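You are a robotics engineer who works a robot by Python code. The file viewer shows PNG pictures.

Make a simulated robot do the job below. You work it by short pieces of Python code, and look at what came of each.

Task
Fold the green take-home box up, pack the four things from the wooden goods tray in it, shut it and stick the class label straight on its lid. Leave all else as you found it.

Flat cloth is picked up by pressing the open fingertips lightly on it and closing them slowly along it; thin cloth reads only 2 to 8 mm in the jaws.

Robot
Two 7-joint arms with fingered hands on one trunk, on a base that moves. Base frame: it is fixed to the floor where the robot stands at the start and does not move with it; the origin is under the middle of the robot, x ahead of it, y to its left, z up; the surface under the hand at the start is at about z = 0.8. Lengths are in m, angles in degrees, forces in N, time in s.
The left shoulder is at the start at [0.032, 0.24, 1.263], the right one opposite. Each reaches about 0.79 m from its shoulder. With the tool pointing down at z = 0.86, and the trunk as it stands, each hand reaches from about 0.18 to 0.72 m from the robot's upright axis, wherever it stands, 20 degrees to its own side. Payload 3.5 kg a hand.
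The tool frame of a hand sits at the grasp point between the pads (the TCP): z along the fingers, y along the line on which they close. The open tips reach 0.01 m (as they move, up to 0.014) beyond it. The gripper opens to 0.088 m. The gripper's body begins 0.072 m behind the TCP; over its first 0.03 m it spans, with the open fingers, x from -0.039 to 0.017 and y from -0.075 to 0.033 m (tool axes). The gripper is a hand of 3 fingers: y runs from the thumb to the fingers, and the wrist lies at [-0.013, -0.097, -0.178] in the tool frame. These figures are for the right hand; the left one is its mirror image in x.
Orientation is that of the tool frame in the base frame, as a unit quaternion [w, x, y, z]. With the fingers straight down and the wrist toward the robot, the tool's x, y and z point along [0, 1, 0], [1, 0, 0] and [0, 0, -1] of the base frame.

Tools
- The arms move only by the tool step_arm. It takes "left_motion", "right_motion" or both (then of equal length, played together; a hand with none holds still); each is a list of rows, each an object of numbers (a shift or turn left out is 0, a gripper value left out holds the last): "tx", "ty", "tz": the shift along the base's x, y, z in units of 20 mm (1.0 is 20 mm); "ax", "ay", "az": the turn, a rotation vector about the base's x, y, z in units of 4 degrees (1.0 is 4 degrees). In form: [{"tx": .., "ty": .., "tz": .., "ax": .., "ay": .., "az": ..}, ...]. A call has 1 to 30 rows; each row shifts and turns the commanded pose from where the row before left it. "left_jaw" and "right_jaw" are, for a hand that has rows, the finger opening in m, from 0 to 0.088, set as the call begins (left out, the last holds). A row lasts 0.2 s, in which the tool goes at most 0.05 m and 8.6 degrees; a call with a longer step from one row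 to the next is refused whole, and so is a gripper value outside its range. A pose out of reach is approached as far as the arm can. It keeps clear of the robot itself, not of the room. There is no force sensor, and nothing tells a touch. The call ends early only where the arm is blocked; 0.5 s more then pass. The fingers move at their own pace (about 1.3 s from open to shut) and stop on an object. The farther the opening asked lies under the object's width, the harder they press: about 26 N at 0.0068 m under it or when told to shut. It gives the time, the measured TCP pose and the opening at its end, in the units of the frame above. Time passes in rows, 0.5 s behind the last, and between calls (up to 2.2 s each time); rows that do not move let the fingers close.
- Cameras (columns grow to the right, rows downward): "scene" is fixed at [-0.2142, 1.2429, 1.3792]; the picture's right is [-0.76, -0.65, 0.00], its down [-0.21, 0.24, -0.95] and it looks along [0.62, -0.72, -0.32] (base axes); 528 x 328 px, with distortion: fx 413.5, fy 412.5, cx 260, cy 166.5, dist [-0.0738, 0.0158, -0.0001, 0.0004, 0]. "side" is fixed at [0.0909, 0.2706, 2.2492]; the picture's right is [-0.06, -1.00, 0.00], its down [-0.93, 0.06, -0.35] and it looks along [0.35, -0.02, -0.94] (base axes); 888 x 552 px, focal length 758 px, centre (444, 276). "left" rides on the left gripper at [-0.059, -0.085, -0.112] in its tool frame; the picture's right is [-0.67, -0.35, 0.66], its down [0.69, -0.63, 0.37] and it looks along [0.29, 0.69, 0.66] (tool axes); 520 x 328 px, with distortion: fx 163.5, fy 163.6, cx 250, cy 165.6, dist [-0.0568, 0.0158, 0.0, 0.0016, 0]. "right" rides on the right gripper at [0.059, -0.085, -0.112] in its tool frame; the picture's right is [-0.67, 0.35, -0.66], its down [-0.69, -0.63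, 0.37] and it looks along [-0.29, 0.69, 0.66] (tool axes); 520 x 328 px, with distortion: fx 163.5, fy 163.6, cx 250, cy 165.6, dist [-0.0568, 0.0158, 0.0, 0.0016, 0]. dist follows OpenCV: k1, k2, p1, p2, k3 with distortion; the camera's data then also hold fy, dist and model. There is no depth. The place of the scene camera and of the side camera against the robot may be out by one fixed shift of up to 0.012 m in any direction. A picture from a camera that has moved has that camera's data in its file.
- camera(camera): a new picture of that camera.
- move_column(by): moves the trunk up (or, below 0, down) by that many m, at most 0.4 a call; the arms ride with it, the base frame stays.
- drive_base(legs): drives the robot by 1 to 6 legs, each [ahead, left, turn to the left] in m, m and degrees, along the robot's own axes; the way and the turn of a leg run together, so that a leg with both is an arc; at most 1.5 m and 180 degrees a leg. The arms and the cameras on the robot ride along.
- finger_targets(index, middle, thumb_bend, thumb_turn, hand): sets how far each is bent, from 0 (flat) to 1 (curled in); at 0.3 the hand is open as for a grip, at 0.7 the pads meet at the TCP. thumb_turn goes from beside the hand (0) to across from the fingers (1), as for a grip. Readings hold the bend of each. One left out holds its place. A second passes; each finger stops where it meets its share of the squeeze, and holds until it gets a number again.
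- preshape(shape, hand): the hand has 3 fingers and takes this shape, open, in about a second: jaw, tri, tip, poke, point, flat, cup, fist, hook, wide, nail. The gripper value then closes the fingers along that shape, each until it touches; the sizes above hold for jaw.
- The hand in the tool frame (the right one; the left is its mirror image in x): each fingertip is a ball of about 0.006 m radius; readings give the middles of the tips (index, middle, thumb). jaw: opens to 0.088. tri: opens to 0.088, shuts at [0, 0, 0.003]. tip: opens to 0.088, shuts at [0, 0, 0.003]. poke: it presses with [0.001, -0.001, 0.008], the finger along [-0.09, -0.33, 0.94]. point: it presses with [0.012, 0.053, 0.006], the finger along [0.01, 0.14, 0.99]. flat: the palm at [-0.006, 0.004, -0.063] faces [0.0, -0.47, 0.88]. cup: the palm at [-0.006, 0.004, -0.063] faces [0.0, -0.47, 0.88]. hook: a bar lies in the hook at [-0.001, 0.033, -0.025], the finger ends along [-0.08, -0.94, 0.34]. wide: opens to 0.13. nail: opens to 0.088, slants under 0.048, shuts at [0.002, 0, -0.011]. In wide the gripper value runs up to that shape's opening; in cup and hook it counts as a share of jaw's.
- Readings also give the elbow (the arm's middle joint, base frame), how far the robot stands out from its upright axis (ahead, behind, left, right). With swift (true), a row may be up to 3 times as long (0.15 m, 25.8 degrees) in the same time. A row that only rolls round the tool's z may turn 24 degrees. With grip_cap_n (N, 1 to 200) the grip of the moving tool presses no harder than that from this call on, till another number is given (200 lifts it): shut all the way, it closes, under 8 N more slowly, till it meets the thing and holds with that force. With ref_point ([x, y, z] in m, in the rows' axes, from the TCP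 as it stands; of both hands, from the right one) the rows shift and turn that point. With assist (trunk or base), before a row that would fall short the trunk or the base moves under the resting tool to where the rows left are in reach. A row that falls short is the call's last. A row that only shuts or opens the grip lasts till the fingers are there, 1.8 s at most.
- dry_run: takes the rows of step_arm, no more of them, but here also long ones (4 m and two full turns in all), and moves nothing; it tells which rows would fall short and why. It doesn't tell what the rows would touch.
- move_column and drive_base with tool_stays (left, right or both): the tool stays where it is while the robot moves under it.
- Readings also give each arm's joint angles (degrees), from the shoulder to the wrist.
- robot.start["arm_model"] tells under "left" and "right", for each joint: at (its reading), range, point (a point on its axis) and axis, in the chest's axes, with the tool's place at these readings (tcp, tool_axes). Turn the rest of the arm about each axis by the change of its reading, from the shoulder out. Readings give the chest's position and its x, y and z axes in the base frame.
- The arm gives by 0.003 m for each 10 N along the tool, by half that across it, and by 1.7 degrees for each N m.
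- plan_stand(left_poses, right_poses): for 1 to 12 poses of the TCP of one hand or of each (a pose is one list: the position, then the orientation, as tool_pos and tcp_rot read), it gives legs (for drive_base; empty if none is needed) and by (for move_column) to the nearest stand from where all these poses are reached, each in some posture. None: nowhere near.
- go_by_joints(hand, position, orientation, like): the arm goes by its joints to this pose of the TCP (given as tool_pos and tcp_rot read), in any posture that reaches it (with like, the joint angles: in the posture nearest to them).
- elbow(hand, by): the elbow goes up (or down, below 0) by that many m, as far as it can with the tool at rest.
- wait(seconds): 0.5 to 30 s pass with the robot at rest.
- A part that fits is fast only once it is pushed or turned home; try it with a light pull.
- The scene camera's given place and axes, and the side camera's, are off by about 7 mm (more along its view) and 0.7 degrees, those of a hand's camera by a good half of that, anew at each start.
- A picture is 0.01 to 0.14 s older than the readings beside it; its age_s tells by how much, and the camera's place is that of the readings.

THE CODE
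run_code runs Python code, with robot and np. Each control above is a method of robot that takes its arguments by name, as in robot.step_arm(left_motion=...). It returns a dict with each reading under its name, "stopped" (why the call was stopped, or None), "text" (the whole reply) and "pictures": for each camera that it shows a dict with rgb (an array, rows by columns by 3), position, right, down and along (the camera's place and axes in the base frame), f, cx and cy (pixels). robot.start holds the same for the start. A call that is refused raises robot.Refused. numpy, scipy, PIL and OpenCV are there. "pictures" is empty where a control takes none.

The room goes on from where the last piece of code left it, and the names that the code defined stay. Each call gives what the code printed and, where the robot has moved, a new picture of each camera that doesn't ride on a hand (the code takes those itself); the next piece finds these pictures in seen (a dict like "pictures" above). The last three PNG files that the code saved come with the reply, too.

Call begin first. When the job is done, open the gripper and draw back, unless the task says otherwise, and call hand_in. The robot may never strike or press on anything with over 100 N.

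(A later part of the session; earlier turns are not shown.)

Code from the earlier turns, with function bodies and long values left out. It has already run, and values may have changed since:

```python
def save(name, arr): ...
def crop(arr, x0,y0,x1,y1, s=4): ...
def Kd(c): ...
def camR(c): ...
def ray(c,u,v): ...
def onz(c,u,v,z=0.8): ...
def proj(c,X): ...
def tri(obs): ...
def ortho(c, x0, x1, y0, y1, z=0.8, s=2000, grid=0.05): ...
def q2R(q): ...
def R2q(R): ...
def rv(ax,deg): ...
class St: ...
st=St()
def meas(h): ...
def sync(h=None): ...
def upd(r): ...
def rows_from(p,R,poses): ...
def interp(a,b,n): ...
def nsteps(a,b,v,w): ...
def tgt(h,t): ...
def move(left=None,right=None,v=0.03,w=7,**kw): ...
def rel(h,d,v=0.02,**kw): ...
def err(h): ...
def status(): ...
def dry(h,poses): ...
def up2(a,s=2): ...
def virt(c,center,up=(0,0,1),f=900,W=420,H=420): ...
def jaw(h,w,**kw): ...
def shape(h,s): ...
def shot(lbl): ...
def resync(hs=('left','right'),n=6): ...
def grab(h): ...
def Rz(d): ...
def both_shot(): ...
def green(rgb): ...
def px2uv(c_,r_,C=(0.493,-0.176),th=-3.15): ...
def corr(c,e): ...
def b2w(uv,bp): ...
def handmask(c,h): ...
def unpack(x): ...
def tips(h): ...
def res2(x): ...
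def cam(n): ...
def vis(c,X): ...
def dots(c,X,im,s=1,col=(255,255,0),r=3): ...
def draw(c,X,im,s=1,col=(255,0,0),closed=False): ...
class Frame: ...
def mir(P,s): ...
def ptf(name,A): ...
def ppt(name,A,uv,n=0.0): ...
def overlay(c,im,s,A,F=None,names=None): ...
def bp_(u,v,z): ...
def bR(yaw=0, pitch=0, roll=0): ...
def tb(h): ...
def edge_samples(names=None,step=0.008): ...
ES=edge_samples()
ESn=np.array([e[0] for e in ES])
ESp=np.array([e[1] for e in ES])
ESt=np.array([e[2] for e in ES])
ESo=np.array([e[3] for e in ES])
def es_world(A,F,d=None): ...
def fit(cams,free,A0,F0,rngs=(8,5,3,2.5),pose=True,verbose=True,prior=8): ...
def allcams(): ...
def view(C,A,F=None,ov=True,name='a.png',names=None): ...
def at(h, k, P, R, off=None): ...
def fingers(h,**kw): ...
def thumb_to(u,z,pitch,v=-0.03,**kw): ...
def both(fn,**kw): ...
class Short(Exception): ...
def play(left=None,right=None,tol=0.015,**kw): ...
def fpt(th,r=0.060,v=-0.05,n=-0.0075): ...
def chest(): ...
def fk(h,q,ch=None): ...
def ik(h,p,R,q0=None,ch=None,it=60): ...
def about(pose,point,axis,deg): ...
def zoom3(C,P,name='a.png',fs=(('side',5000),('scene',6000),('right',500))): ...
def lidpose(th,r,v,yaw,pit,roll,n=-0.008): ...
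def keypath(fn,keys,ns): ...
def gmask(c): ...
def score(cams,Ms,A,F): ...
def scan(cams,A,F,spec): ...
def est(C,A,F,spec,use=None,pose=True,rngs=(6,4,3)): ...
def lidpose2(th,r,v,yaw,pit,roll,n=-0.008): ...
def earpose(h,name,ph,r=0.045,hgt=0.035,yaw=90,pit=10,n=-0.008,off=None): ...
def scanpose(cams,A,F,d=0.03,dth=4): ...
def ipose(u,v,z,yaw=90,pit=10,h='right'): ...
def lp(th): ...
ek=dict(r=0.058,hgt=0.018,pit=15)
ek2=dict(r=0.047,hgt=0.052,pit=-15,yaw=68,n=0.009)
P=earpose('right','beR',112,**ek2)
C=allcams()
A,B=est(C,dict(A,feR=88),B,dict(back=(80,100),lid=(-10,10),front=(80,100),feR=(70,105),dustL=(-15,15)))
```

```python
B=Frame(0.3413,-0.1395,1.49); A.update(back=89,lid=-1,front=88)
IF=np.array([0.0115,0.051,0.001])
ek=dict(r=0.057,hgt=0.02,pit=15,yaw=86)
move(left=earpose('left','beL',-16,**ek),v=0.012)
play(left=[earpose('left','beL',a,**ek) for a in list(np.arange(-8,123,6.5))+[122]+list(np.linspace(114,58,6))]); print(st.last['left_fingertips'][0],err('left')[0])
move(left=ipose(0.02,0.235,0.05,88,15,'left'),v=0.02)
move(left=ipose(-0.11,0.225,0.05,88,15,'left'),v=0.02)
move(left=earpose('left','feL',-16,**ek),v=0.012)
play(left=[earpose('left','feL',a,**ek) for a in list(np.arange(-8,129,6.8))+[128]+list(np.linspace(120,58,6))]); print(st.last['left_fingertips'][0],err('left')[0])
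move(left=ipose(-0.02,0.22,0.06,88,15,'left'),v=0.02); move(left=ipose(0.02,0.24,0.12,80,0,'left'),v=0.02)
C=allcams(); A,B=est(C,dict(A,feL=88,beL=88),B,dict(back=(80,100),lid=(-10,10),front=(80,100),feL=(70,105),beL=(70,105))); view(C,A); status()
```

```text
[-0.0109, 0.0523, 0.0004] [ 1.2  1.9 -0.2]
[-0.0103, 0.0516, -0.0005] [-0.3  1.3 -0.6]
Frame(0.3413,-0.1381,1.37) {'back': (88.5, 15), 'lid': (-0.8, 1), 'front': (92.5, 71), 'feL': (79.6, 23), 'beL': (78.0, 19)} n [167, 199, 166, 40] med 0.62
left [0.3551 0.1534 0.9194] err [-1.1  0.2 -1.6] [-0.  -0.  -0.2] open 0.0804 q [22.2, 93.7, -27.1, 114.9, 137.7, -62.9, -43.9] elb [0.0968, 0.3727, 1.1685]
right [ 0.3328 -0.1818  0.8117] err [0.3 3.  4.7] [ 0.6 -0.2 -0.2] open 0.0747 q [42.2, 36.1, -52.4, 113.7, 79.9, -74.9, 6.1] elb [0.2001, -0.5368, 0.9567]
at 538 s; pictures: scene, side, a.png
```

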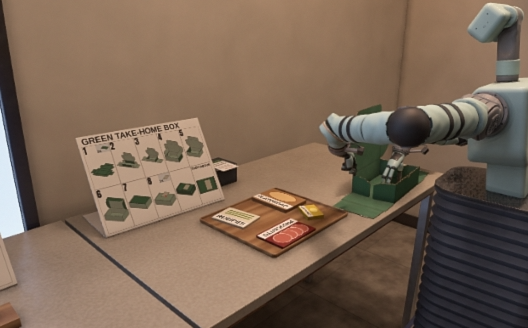

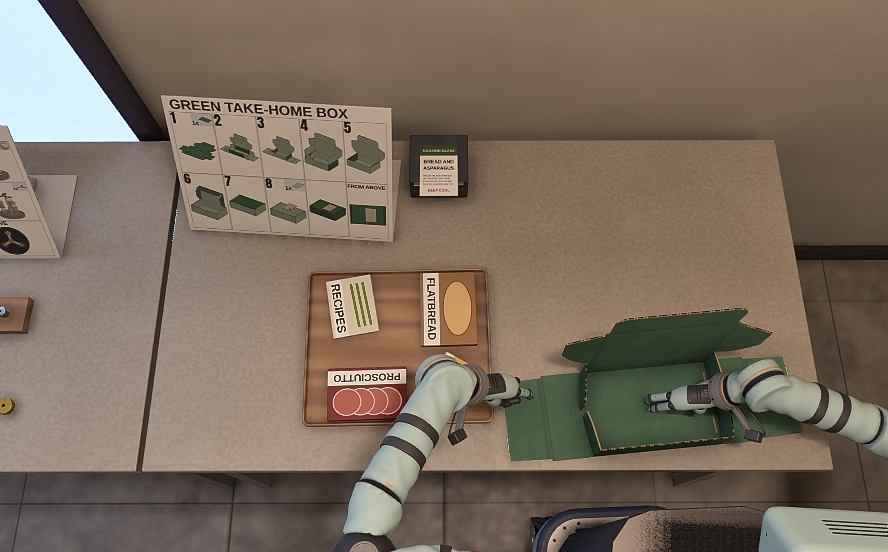

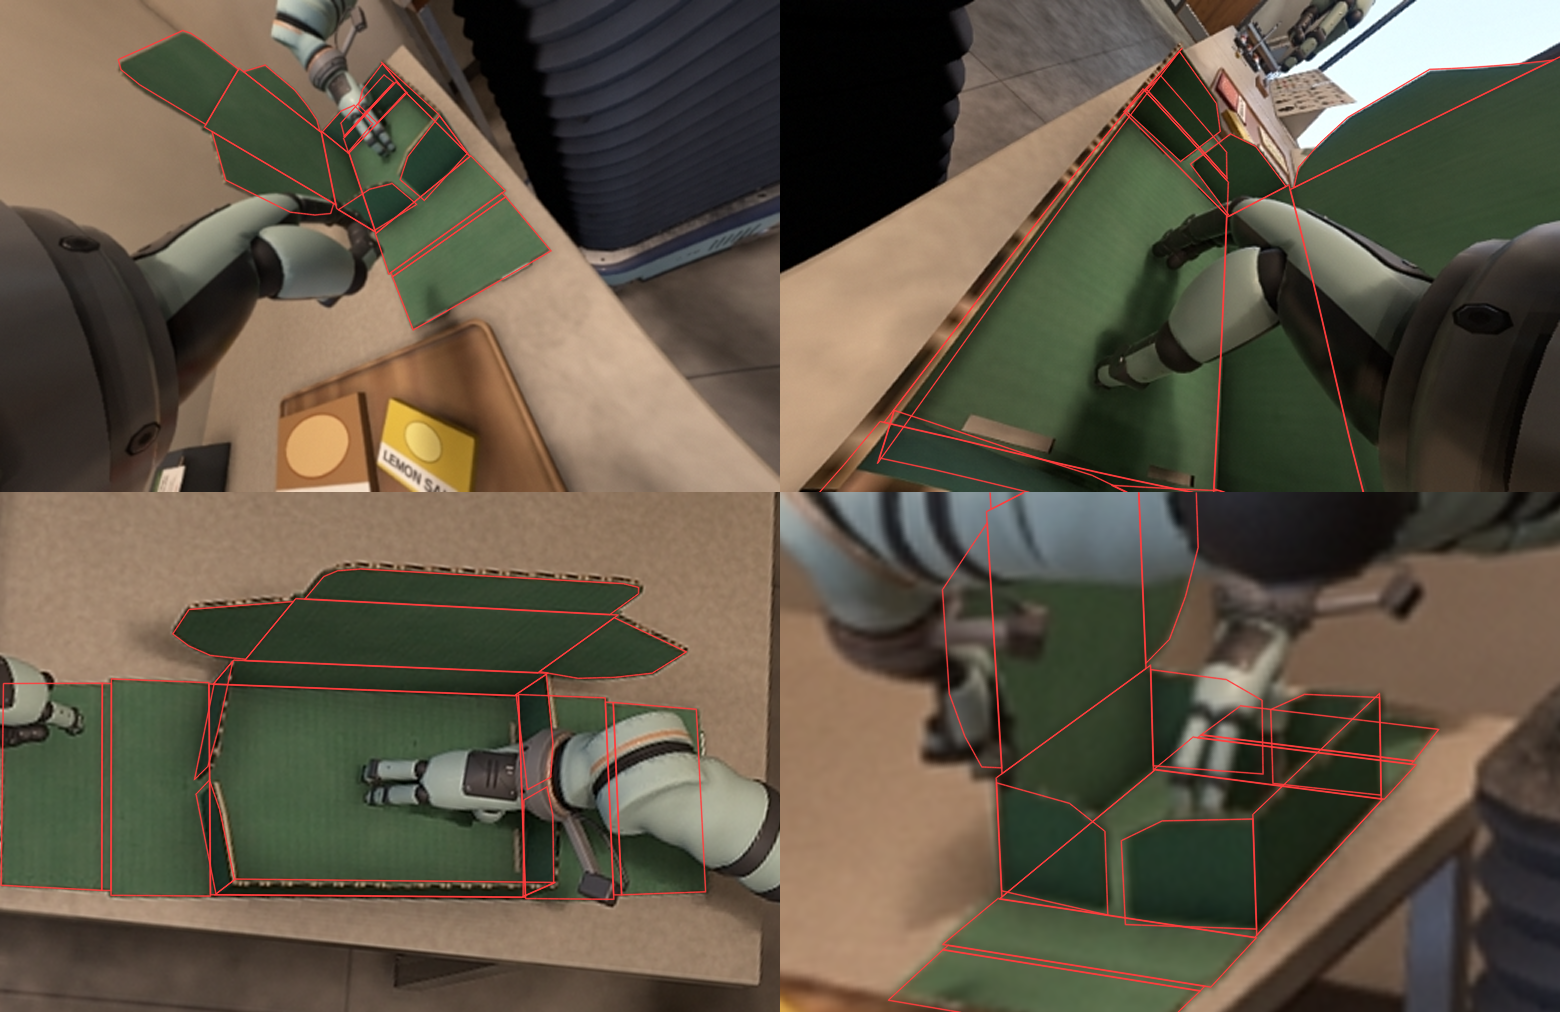

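```python
A['front']=90
move(left=ipose(0.03,0.19,0.04,88,15,'left'),v=0.02)
for nm,top in(('beL',131),('feL',135)):
    move(left=earpose('left',nm,60,**ek),v=0.015)
    play(left=[earpose('left',nm,a,**ek) for a in list(np.linspace(68,top,9))+[top]*3+list(np.linspace(top-8,60,6))])
move(left=ipose(-0.02,0.22,0.06,88,15,'left'),v=0.02); move(left=ipose(0.02,0.24,0.12,80,0,'left'),v=0.02)
C=allcams(); A,B=est(C,dict(A,feL=88,beL=88),B,dict(back=(80,100),lid=(-10,10),front=(80,100),feL=(70,105),beL=(70,105)))
save('a.png',virt(C['side'],bp_(0,0,0.04),up=(1,0,0),f=3000,W=900,H=520)['rgb'])
```

```text
Frame(0.3431,-0.1381,1.45) {'back': (88.9, 22), 'lid': (-2.3, 1), 'front': (91.6, 98), 'feL': (79.3, 26), 'beL': (85.2, 23)} n [171, 191, 174, 91] med 0.66
at 553 s; pictures: scene, side, a.png
```

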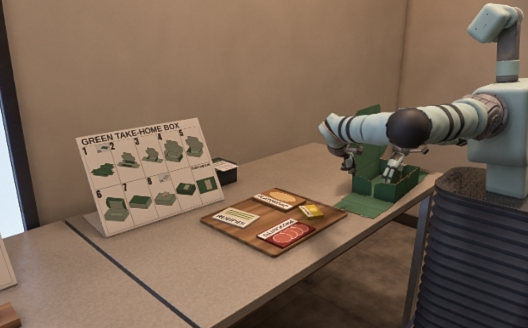

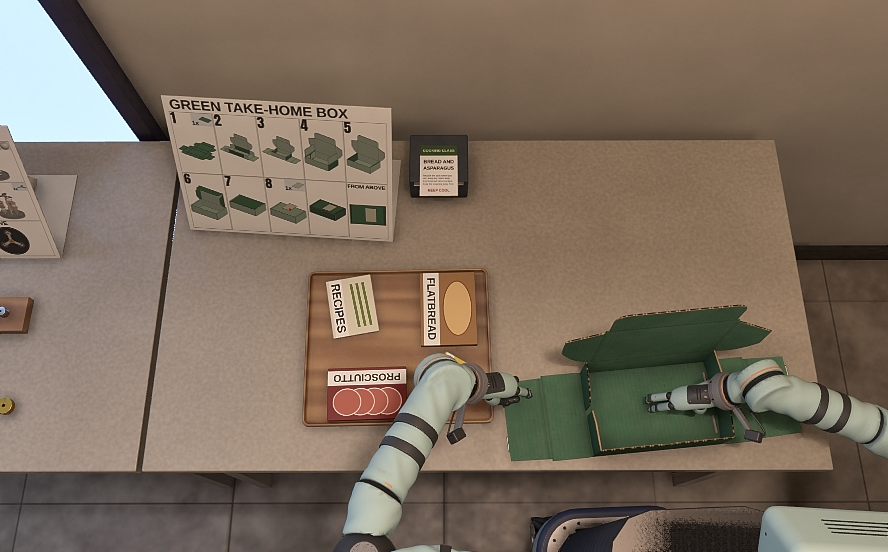

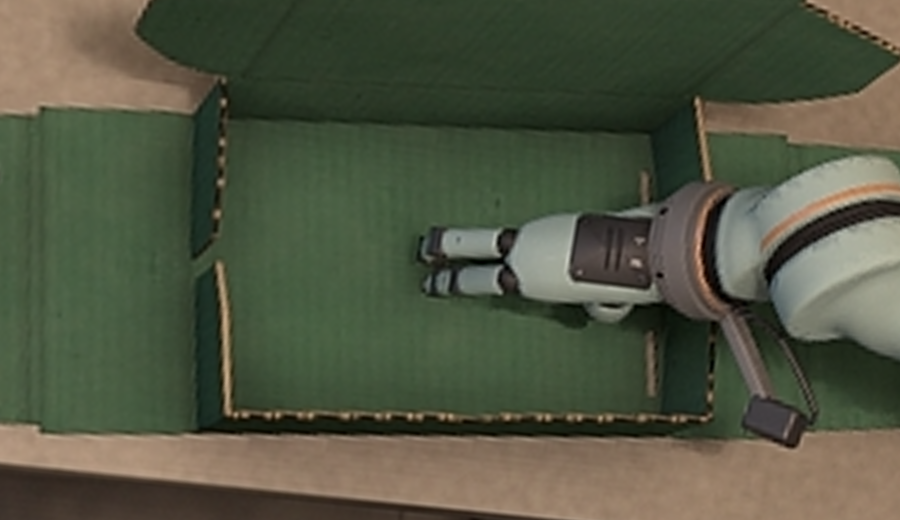

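```python
B=Frame(0.3413,-0.1390,1.47); A.update(feL=84,beL=86,feR=86,beR=86,front=90,back=88.5,lid=-1)
TH=np.array([0,-0.0292,-0.011])
def tp(h,v,z,pit,u=0.0,yaw=90,off=TH):
    s=1 if h=='left' else -1
    return at(h,2,bp_(u,s*v,z),bR(-s*yaw,pit),off)
F0=B; B=Frame(0.3413,-0.175,1.47)
L=[tp('left',0.285,0.005,0),tp('left',0.28,0.015,25),tp('left',0.22,0.10,25),tp('left',0.13,0.135,10),tp('left',0.065,0.07,-15),tp('left',0.16,0.045,55,off=[0,-0.05,0]),tp('left',0.131,0.05,35,off=[0,-0.035,0]),tp('left',0.131,0.04,0,off=[0,-0.01,0])]
q=None
for P in L:
    q,e,pts=ik('left',*P,q); print(round(e,4),np.round(q),'elb',B.l(pts[3]),'wr',B.l(pts[5]))
print(dry('left',L)); B=F0
```

```text
0.0 [ 25.  71. -40. 112. 113. -62. -42.] elb [-0.1992  0.5296  0.2513] wr [0.0127 0.3526 0.1718]
0.0001 [ 13.  67. -28. 103. 145. -66. -71.] elb [-0.2353  0.529   0.2231] wr [0.0127 0.4118 0.1376]
0.0 [ 22.  72. -30. 118. 139. -57. -55.] elb [-0.2063  0.5344  0.2573] wr [0.0127 0.3518 0.2226]
0.0 [ 53.  66. -51. 126. 109. -56. -11.] elb [-0.1063  0.4871  0.2855] wr [0.0127 0.2256 0.2875]
0.0001 [ 70.  43. -73. 114.  93. -77.  19.] elb [-0.0248  0.371   0.2731] wr [0.0127 0.0872 0.2487]
0.0 [ 14.  50. -27. 104. 161. -64. -80.] elb [-0.2298  0.4799  0.1536] wr [0.0127 0.3325 0.1086]
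0.0 [ 28.  59. -42. 114. 135. -45. -64.] elb [-0.1777  0.4947  0.202 ] wr [0.0127 0.2836 0.1602]
0.0 [ 57.  64. -70. 121.  96. -51. -11.] elb [-0.0938  0.476   0.2851] wr [0.0127 0.2178 0.2178]
every row is in reach
left fingertips at the last pose, as now bent (base frame): [[0.329, -0.106, 0.838], [0.346, -0.047, 0.886], [0.324, -0.08, 0.86]]
at 553 s; pictures: scene, side
```

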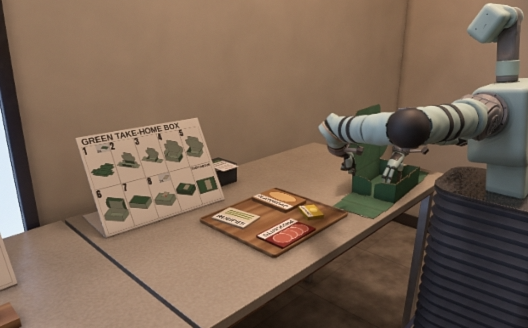

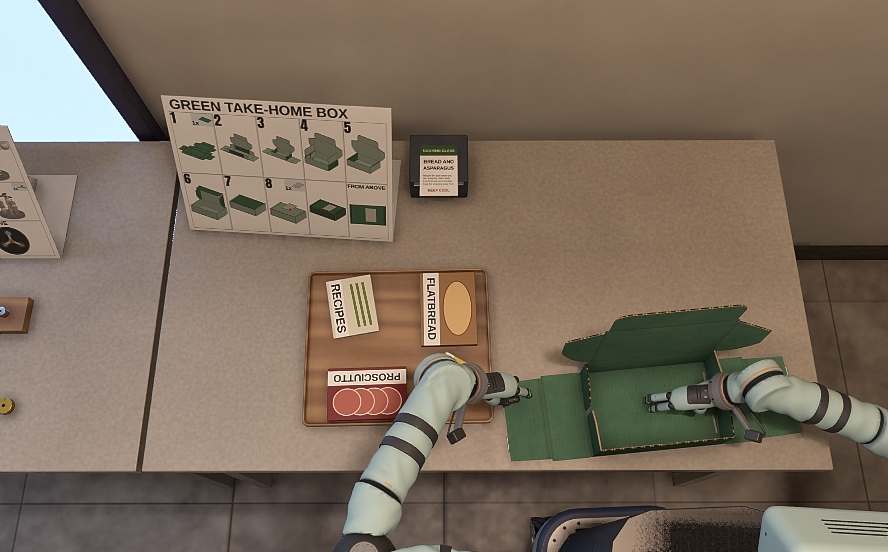

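```python
print(onz(C['side'],492,400,0.81))
rel('right',[0,0,0.02],v=0.01)
move(left=ipose(0.018,0.286,0.04,90,0,'left'),v=0.02)
move(left=ipose(0.018,0.286,0.0055,90,0,'left'),v=0.005); print(tb('left'),err('left'))
move(left=ipose(0.018,0.243,0.0055,90,0,'left'),right=st.cmd['right'][0]+B.R@np.array([0,-0.035,0]),v=0.004)
move(left=ipose(0.018,0.25,0.0055,90,0,'left')); move(left=ipose(0.018,0.26,0.07,90,0,'left'))
C=allcams()
B=scanpose([C['side'],C['scene']],A,Frame(0.342,-0.175,1.47),0.015,4); A,B=fit(list(C.values()),[],A,B); view(C,A)
```

```text
[0.3748 0.1586 0.81  ]
[[ 19.  284.8   4.9]
 [ 38.7 343.7  52.5]
 [ 15.3 311.4  27.3]] (array([ 0.8,  1.1, -1.3]), array([-0. ,  0.1,  0.1]))
Frame(0.3471,-0.1761,1.76) {} n [140, 197, 119, 91] med 0.69
at 562 s; pictures: scene, side, a.png
```

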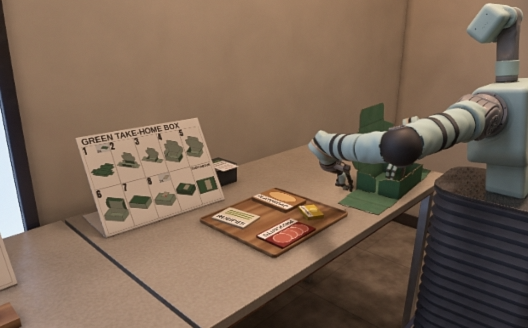

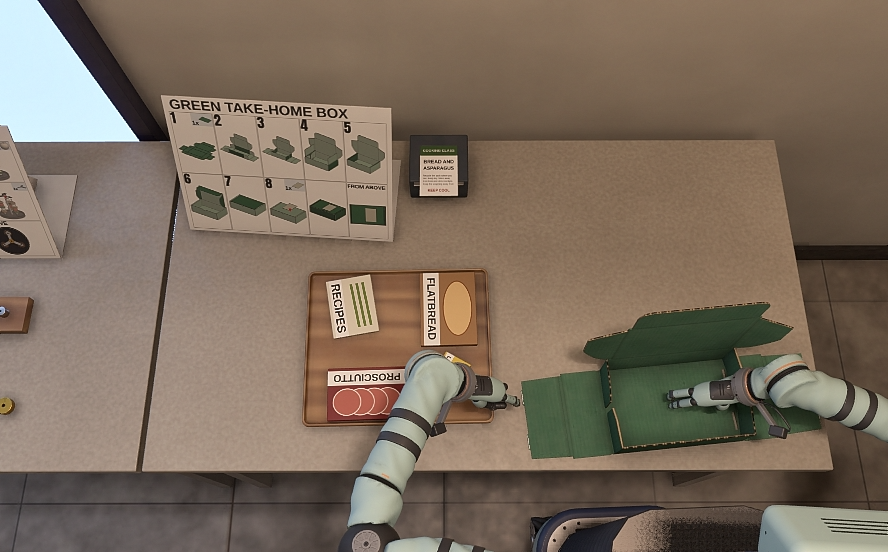

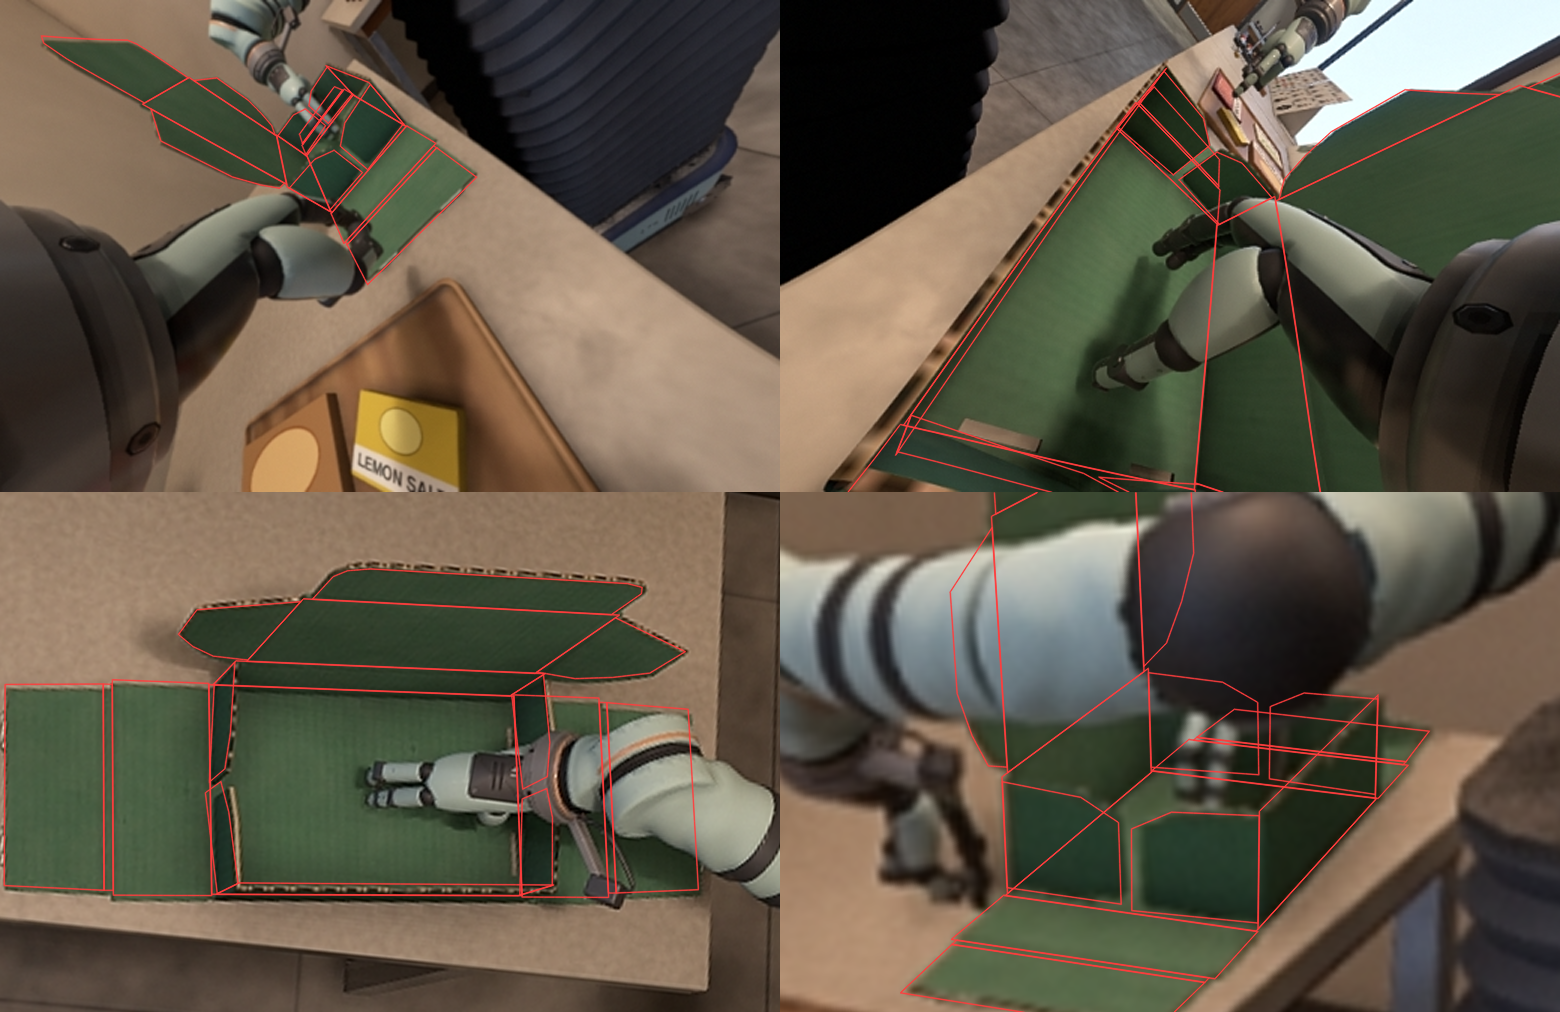

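```python
ESall=ES
def setES(names=None):
    global ES,ESn,ESp,ESt,ESo
    ES=[e for e in ESall if names is None or e[0] in names]
    ESn=np.array([e[0] for e in ES]); ESp=np.array([e[1] for e in ES]); ESt=np.array([e[2] for e in ES]); ESo=np.array([e[3] for e in ES])
def fitpose(C,names,A,F,**kw):
    setES(names)
    try: return fit(list(C.values()),[],A,F,**kw)[1]
    finally: setES()
B=fitpose(C,['sideL','inL','sideR','inR'],A,B)
jaw('right',0.06)
move(right=(bp_(-0.01,-0.062,0.025),bR(80))); move(right=bp_(-0.01,-0.062,0.006),v=0.005); print(err('right'))
shape('left','nail'); jaw('left',0.045); print(st.last['left_fingertips'])
move(left=tp('left',0.290,0.03,12)); move(left=tp('left',0.289,0.0045,12),v=0.005); print(tb('left'),err('left'))
ims=[]
for v,z,p in [(0.281,0.0045,12),(0.2775,0.0045,12),(0.277,0.008,20),(0.276,0.014,27),(0.274,0.024,30),(0.270,0.038,30)]:
    move(left=tp('left',v,z,p),v=0.002,w=2); print(v,z,err('left')[0],tb('left')[2])
    ims.append(virt(cam('left'),bp_(-0.015,0.27,0.012),f=500,W=500,H=350)['rgb'])
save('a.png',np.vstack([np.hstack(ims[:3]),np.hstack(ims[3:])]))
```

```text
Frame(0.3431,-0.1757,1.58) {} n [76, 61, 18, 12] med 0.35
(array([2.2, 2.2, 5.9]), array([ 0.1,  0.1, -0.3]))
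[[-0.0002, 0.0279, -0.0114], [0.0088, -0.003, -0.0403], [-0.0011, -0.0293, -0.0106]]
[[  0.6 234.7  17.8]
 [  9.6 270.8  39.9]
 [ -0.3 290.6   5.5]] (array([0.8, 1.7, 1.2]), array([0.4, 0.1, 0. ]))
0.281 0.0045 [0.9 1.7 0.5] [  0.4 282.5   5.6]
0.2775 0.0045 [1.6 3.2 1. ] [  2.8 280.8   6. ]
0.277 0.008 [ 0.9  1.7 -1.3] [ -0.3 278.8   7.4]
0.276 0.014 [ 1.3  2.1 -1.5] [  1.9 278.6  12.4]
0.274 0.024 [ 0.5  4.2 -0.4] [  0.4 278.1  24.6]
0.27 0.038 [ 0.5  4.1 -0.5] [  0.1 273.6  37.7]
at 578 s; pictures: scene, side, a.png
```

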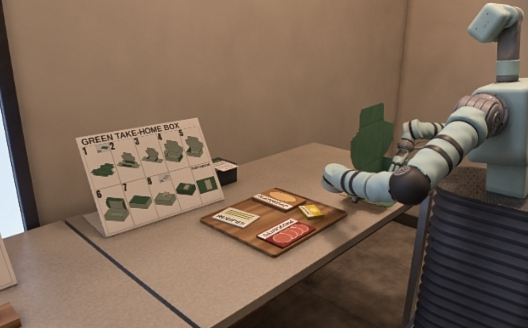

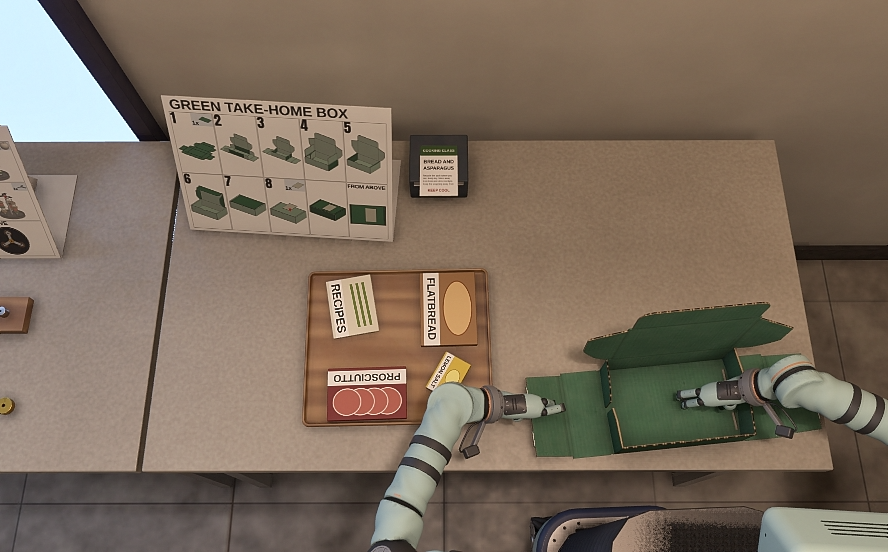

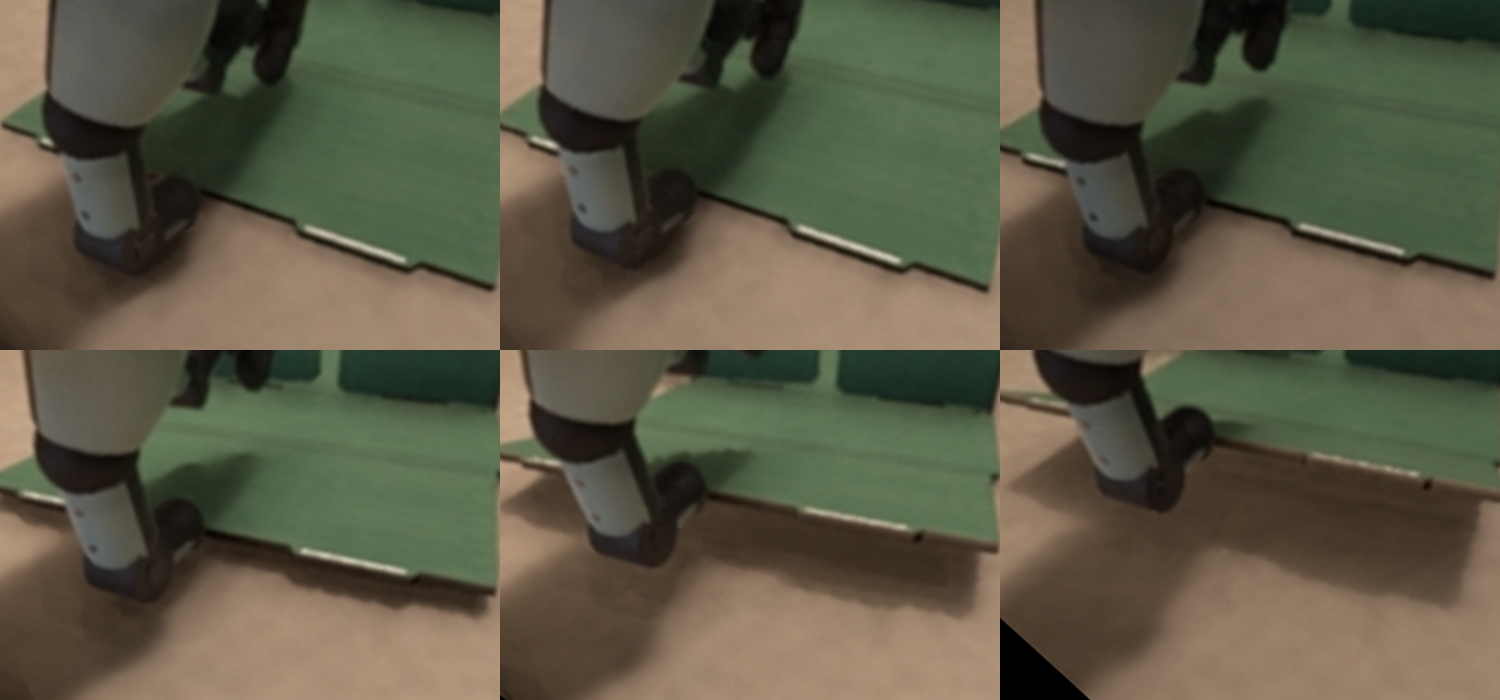

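```python
def arc(th,r,c=(0.1228,0.0015)): return c[0]+r*np.cos(np.radians(th)), c[1]+r*np.sin(np.radians(th))
def sp1(th,r,pit,h='left'): return tp(h,*arc(th,r),pit)
play(left=keypath(sp1,[(14,0.1517,30),(30,0.148,32),(50,0.140,25)],[8,10]))
C=allcams(); A,B=est(C,dict(A,sideL=45,brL=5,inL=5),B,dict(sideL=(25,65),brL=(-5,40),inL=(-5,40)),pose=False); view(C,A); print(tb('left'))
```

```text
Frame(0.3431,-0.1757,1.58) {'sideL': (57.6, 30), 'brL': (470.7, 16), 'inL': (-4.8, 12)} n [131, 157, 104, 56] med 1.03
[[  0.  163.5 132. ]
 [  9.1 203.7 145. ]
 [ -0.2 215.4 108.8]]
at 582 s; pictures: scene, side, a.png
```

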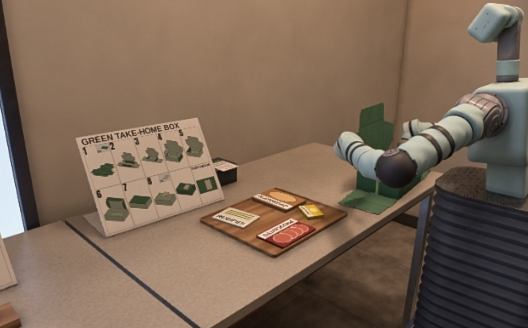

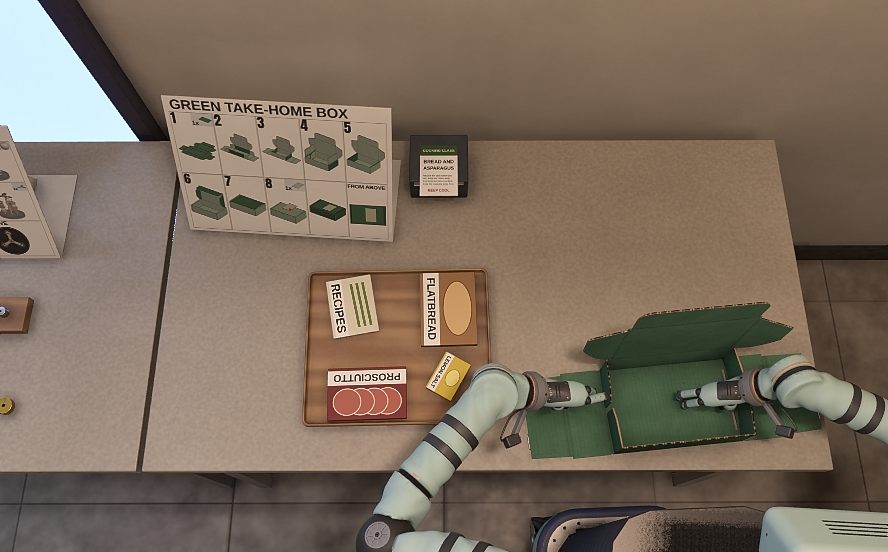

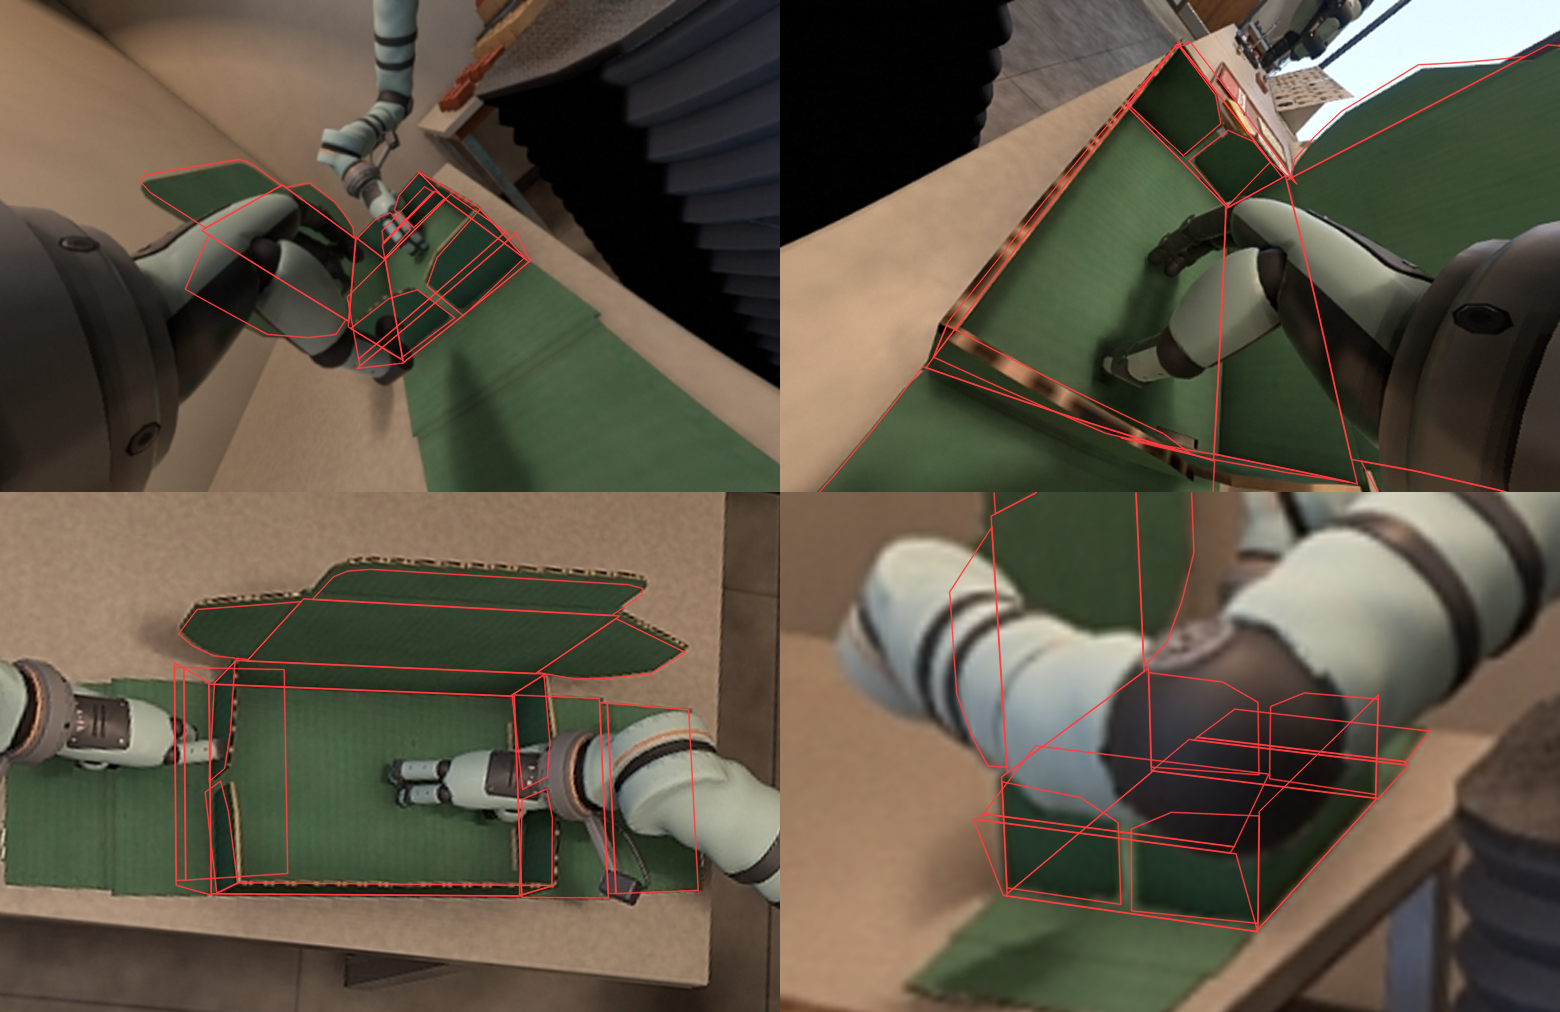

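```python
move(left=tp('left',0.30,0.08,20),v=0.02); move(left=tp('left',0.305,0.03,20),v=0.02)
C=allcams(); A.update(sideL=3,brL=0,inL=0); setES(['sideL','inL'])
A,_=est(C,A,B,dict(sideL=(0,20),inL=(-5,25)),pose=False); setES()
print(ppt('inL',A,[0,0.2742]))
v=virt(C['left'],bp_(-0.015,0.26,0.012),f=450,W=700,H=400); im=v['rgb'].copy(); overlay(v,im,1,A,names=['sideL','inL']); save('a.png',np.hstack([v['rgb'],im]))
```

```text
Frame(0.3431,-0.1757,1.58) {'sideL': (2.6, 36), 'inL': (-3.0, 81)} n [45, 35, 29, 8] med 0.38
[[0.     0.2741 0.0045]]
at 585 s; pictures: scene, side, a.png
```

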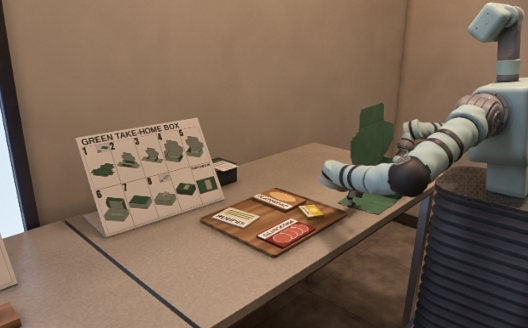

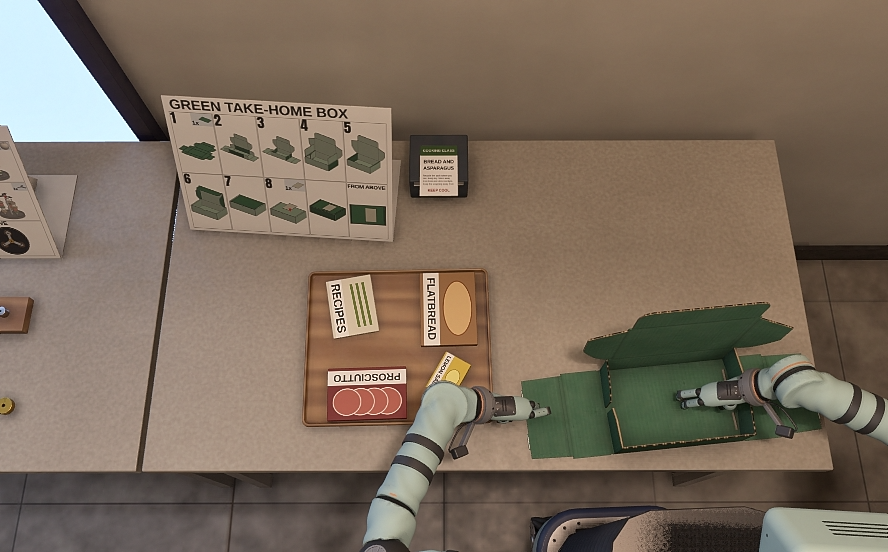

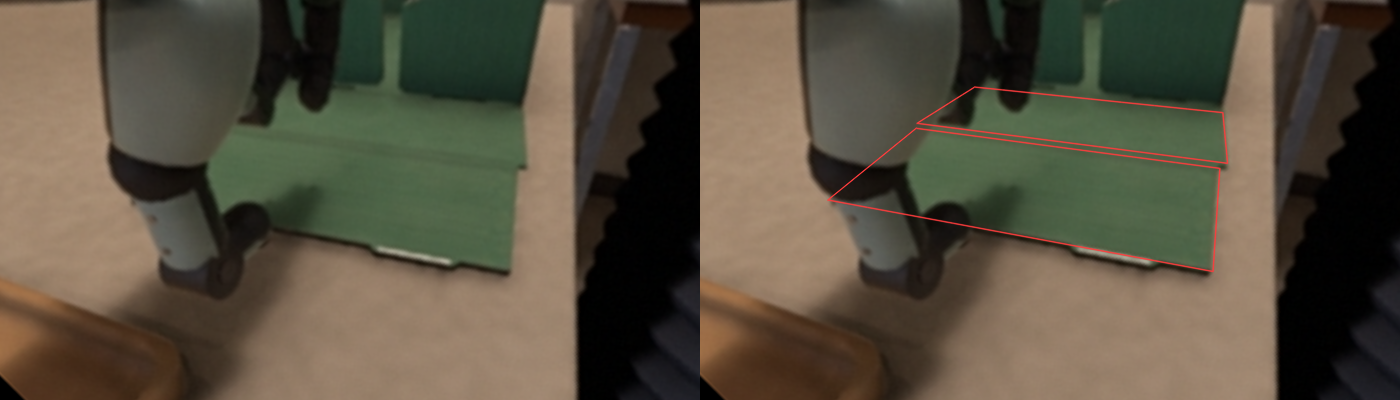

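```python
A.update(sideL=0,brL=0,inL=0)
rel('right',[0,0,0.03],v=0.01); jaw('right',0.04)
P1=(bp_(-0.028,0.05,0.11),bR(85)); P2=(bp_(-0.028,0.122,0.10),bR(88)); P3=(bp_(-0.028,0.122,0.042),bR(88))
print(dry('right',[P1,P2,P3]))
move(right=(bp_(-0.015,-0.04,0.10),bR(82)),left=tp('left',0.30,0.012,22),v=0.02); move(right=P1,v=0.02); move(right=P2,v=0.02); move(right=P3,v=0.012)
jaw('right',0.0,grip_cap_n=15); print(tb('right'))
rel('right',[0,0,0.03],v=0.004); status()
C=allcams(); view(C,A,ov=False)
```

```text
every row is in reach
right fingertips at the last pose, as now bent (base frame): [[0.309, -0.027, 0.839], [0.323, -0.027, 0.84], [0.313, -0.079, 0.84]]
[[-31.5 124.2  39.5]
 [-16.1 125.7  39.5]
 [-26.2 113.6  40.4]]
left [0.3366 0.0946 0.8117] err [ 0.9  1.6 -1. ] [-0.  -0.1 -0. ] open 0.0442 q [12.8, 68.8, -28.0, 101.7, 145.2, -66.9, -72.0] elb [0.0917, 0.3511, 1.0324]
right [ 0.3132 -0.0524  0.8727] err [1.4 2.1 0.7] [ 0.   0.2 -0.5] open 0.0002 q [60.4, 18.4, -60.1, 105.9, 83.1, -81.2, 19.2] elb [0.2724, -0.4271, 0.9916]
at 597 s; pictures: scene, side, a.png
```

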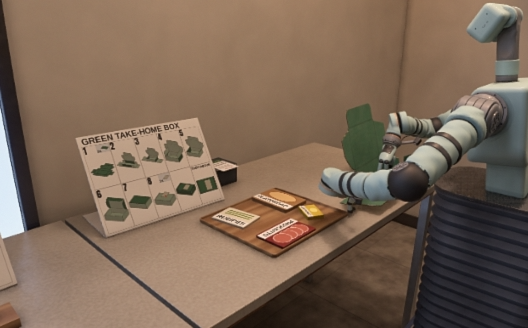

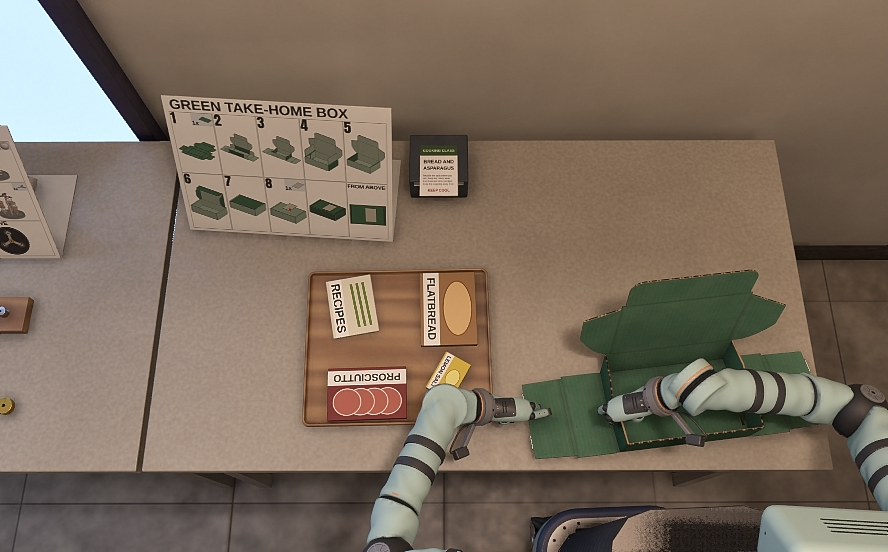

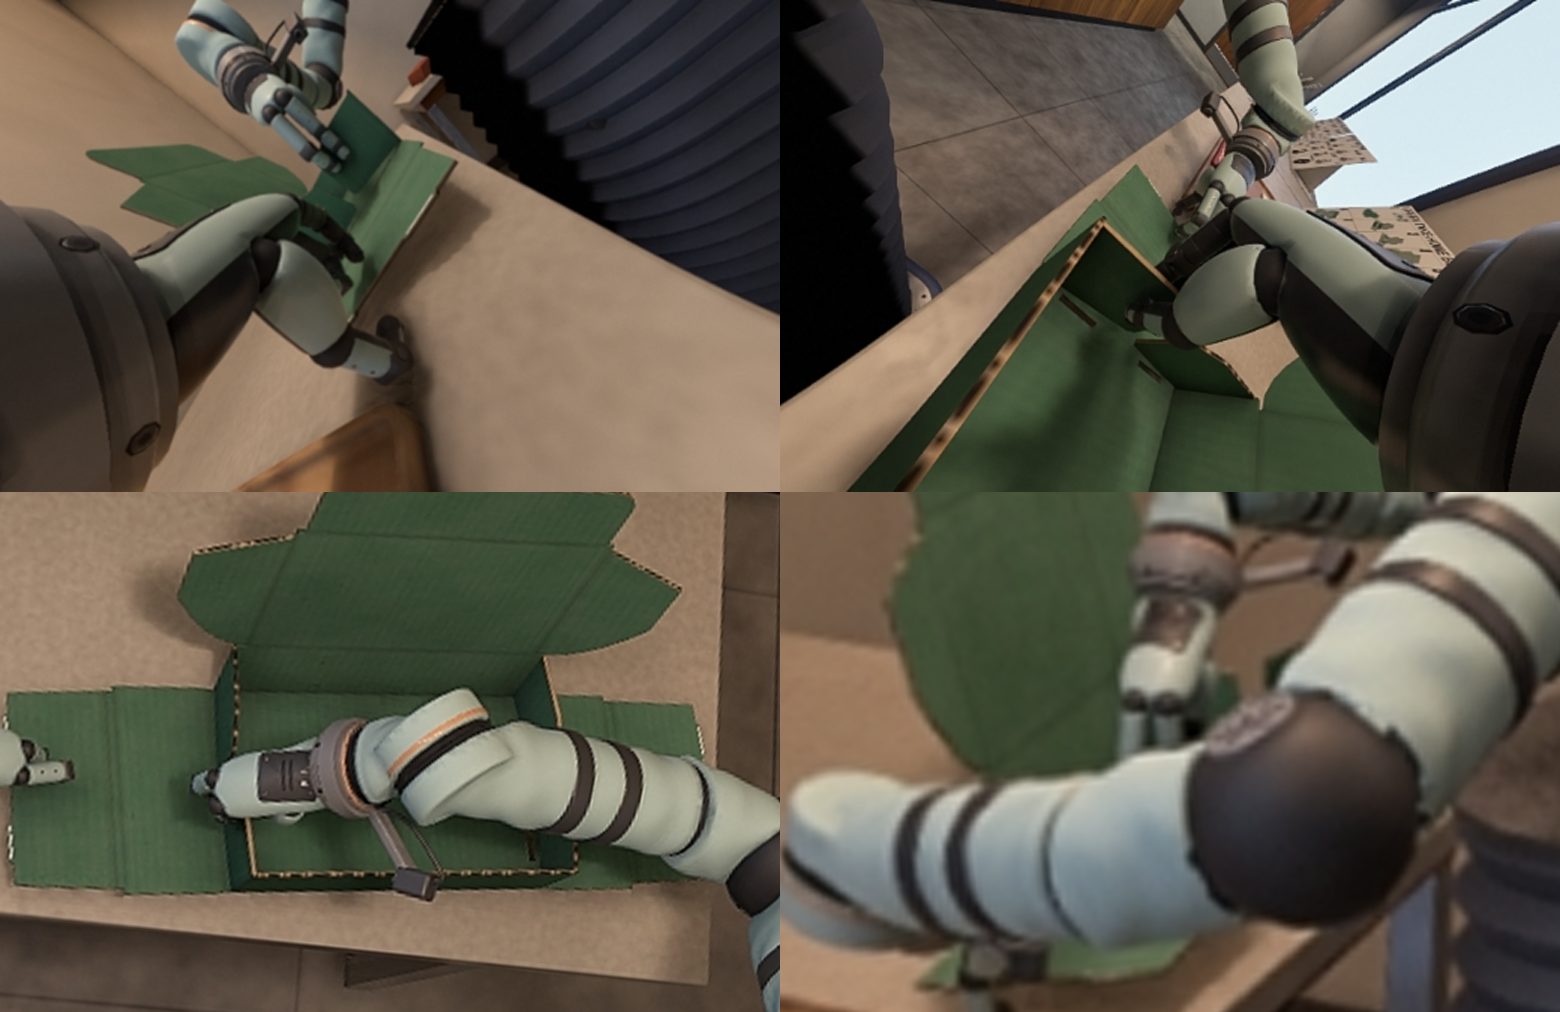

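```python
vs=virt(C['side'],B.w([0.02,0,0.06]),up=(1,0,0),f=2000,W=780,H=520)
X,r_=tri([(C['left'],453/1.5,160/1.5),(vs,17,886-492)]); print(B.l(X),r_)
Xb=B.l(onz(vs,8,692-492,0.805)); print(Xb)
```

```text
[-0.0775  0.2684  0.0349] [array([ 1.3, -0.9]), array([ 0.4, -1.5])]
[0.066  0.2722 0.005 ]
at 597 s; pictures: none, as the robot has not moved
```

```python
move(left=tp('left',0.295,0.011,28,u=-0.03),v=0.01)
move(left=tp('left',0.255,0.011,28,u=-0.025),v=0.006); print(tb('left'),err('left'))
move(right=st.cmd['right'][0]+[0,0,-0.029],left=tp('left',0.256,0.014,32,u=-0.02),v=0.004)
jaw('right',0.04); rel('right',[0,0,0.06],v=0.015)
move(right=(bp_(-0.01,-0.055,0.10),bR(80)),v=0.02); jaw('right',0.06)
C=allcams(); B=fitpose(C,['sideR','inR','lid','dustL'],A,B)
move(right=(bp_(-0.01,-0.062,0.025),bR(80)),v=0.02); move(right=bp_(-0.01,-0.062,0.006),v=0.005); print(err('right'))
C=allcams(); B=fitpose(C,['sideR','inR','sideL','inL'],dict(A,sideL=8),B); A,_=est(C,A,B,dict(sideL=(0,20),back=(75,95),lid=(-10,10),front=(80,100),feL=(70,100)),pose=False); view(C,A); print(tb('left'))
```

```text
[[-24.2 205.2  37. ]
 [-15.3 246.1  48. ]
 [-24.  256.7  10.1]] (array([ 1. ,  0.4, -1.2]), array([-0.1, -0.2,  0.1]))
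Frame(0.3439,-0.1790,0.68) {} n [45, 25, 17, 19] med 0.48
(array([1.3, 3. , 5.5]), array([ 0.3, -0. , -0.4]))
Frame(0.3426,-0.1780,1.42) {} n [74, 2, 30, 21] med 0.29
Frame(0.3426,-0.1780,1.42) {'sideL': (8.8, 27), 'back': (87.4, 10), 'lid': (-0.9, 3), 'front': (87.6, 7), 'feL': (86.3, 23)} n [179, 101, 177, 51] med 0.44
[[-19.8 211.4  43.6]
 [-10.9 252.9  51.8]
 [-20.  259.8  13.1]]
at 610 s; pictures: scene, side, a.png
```

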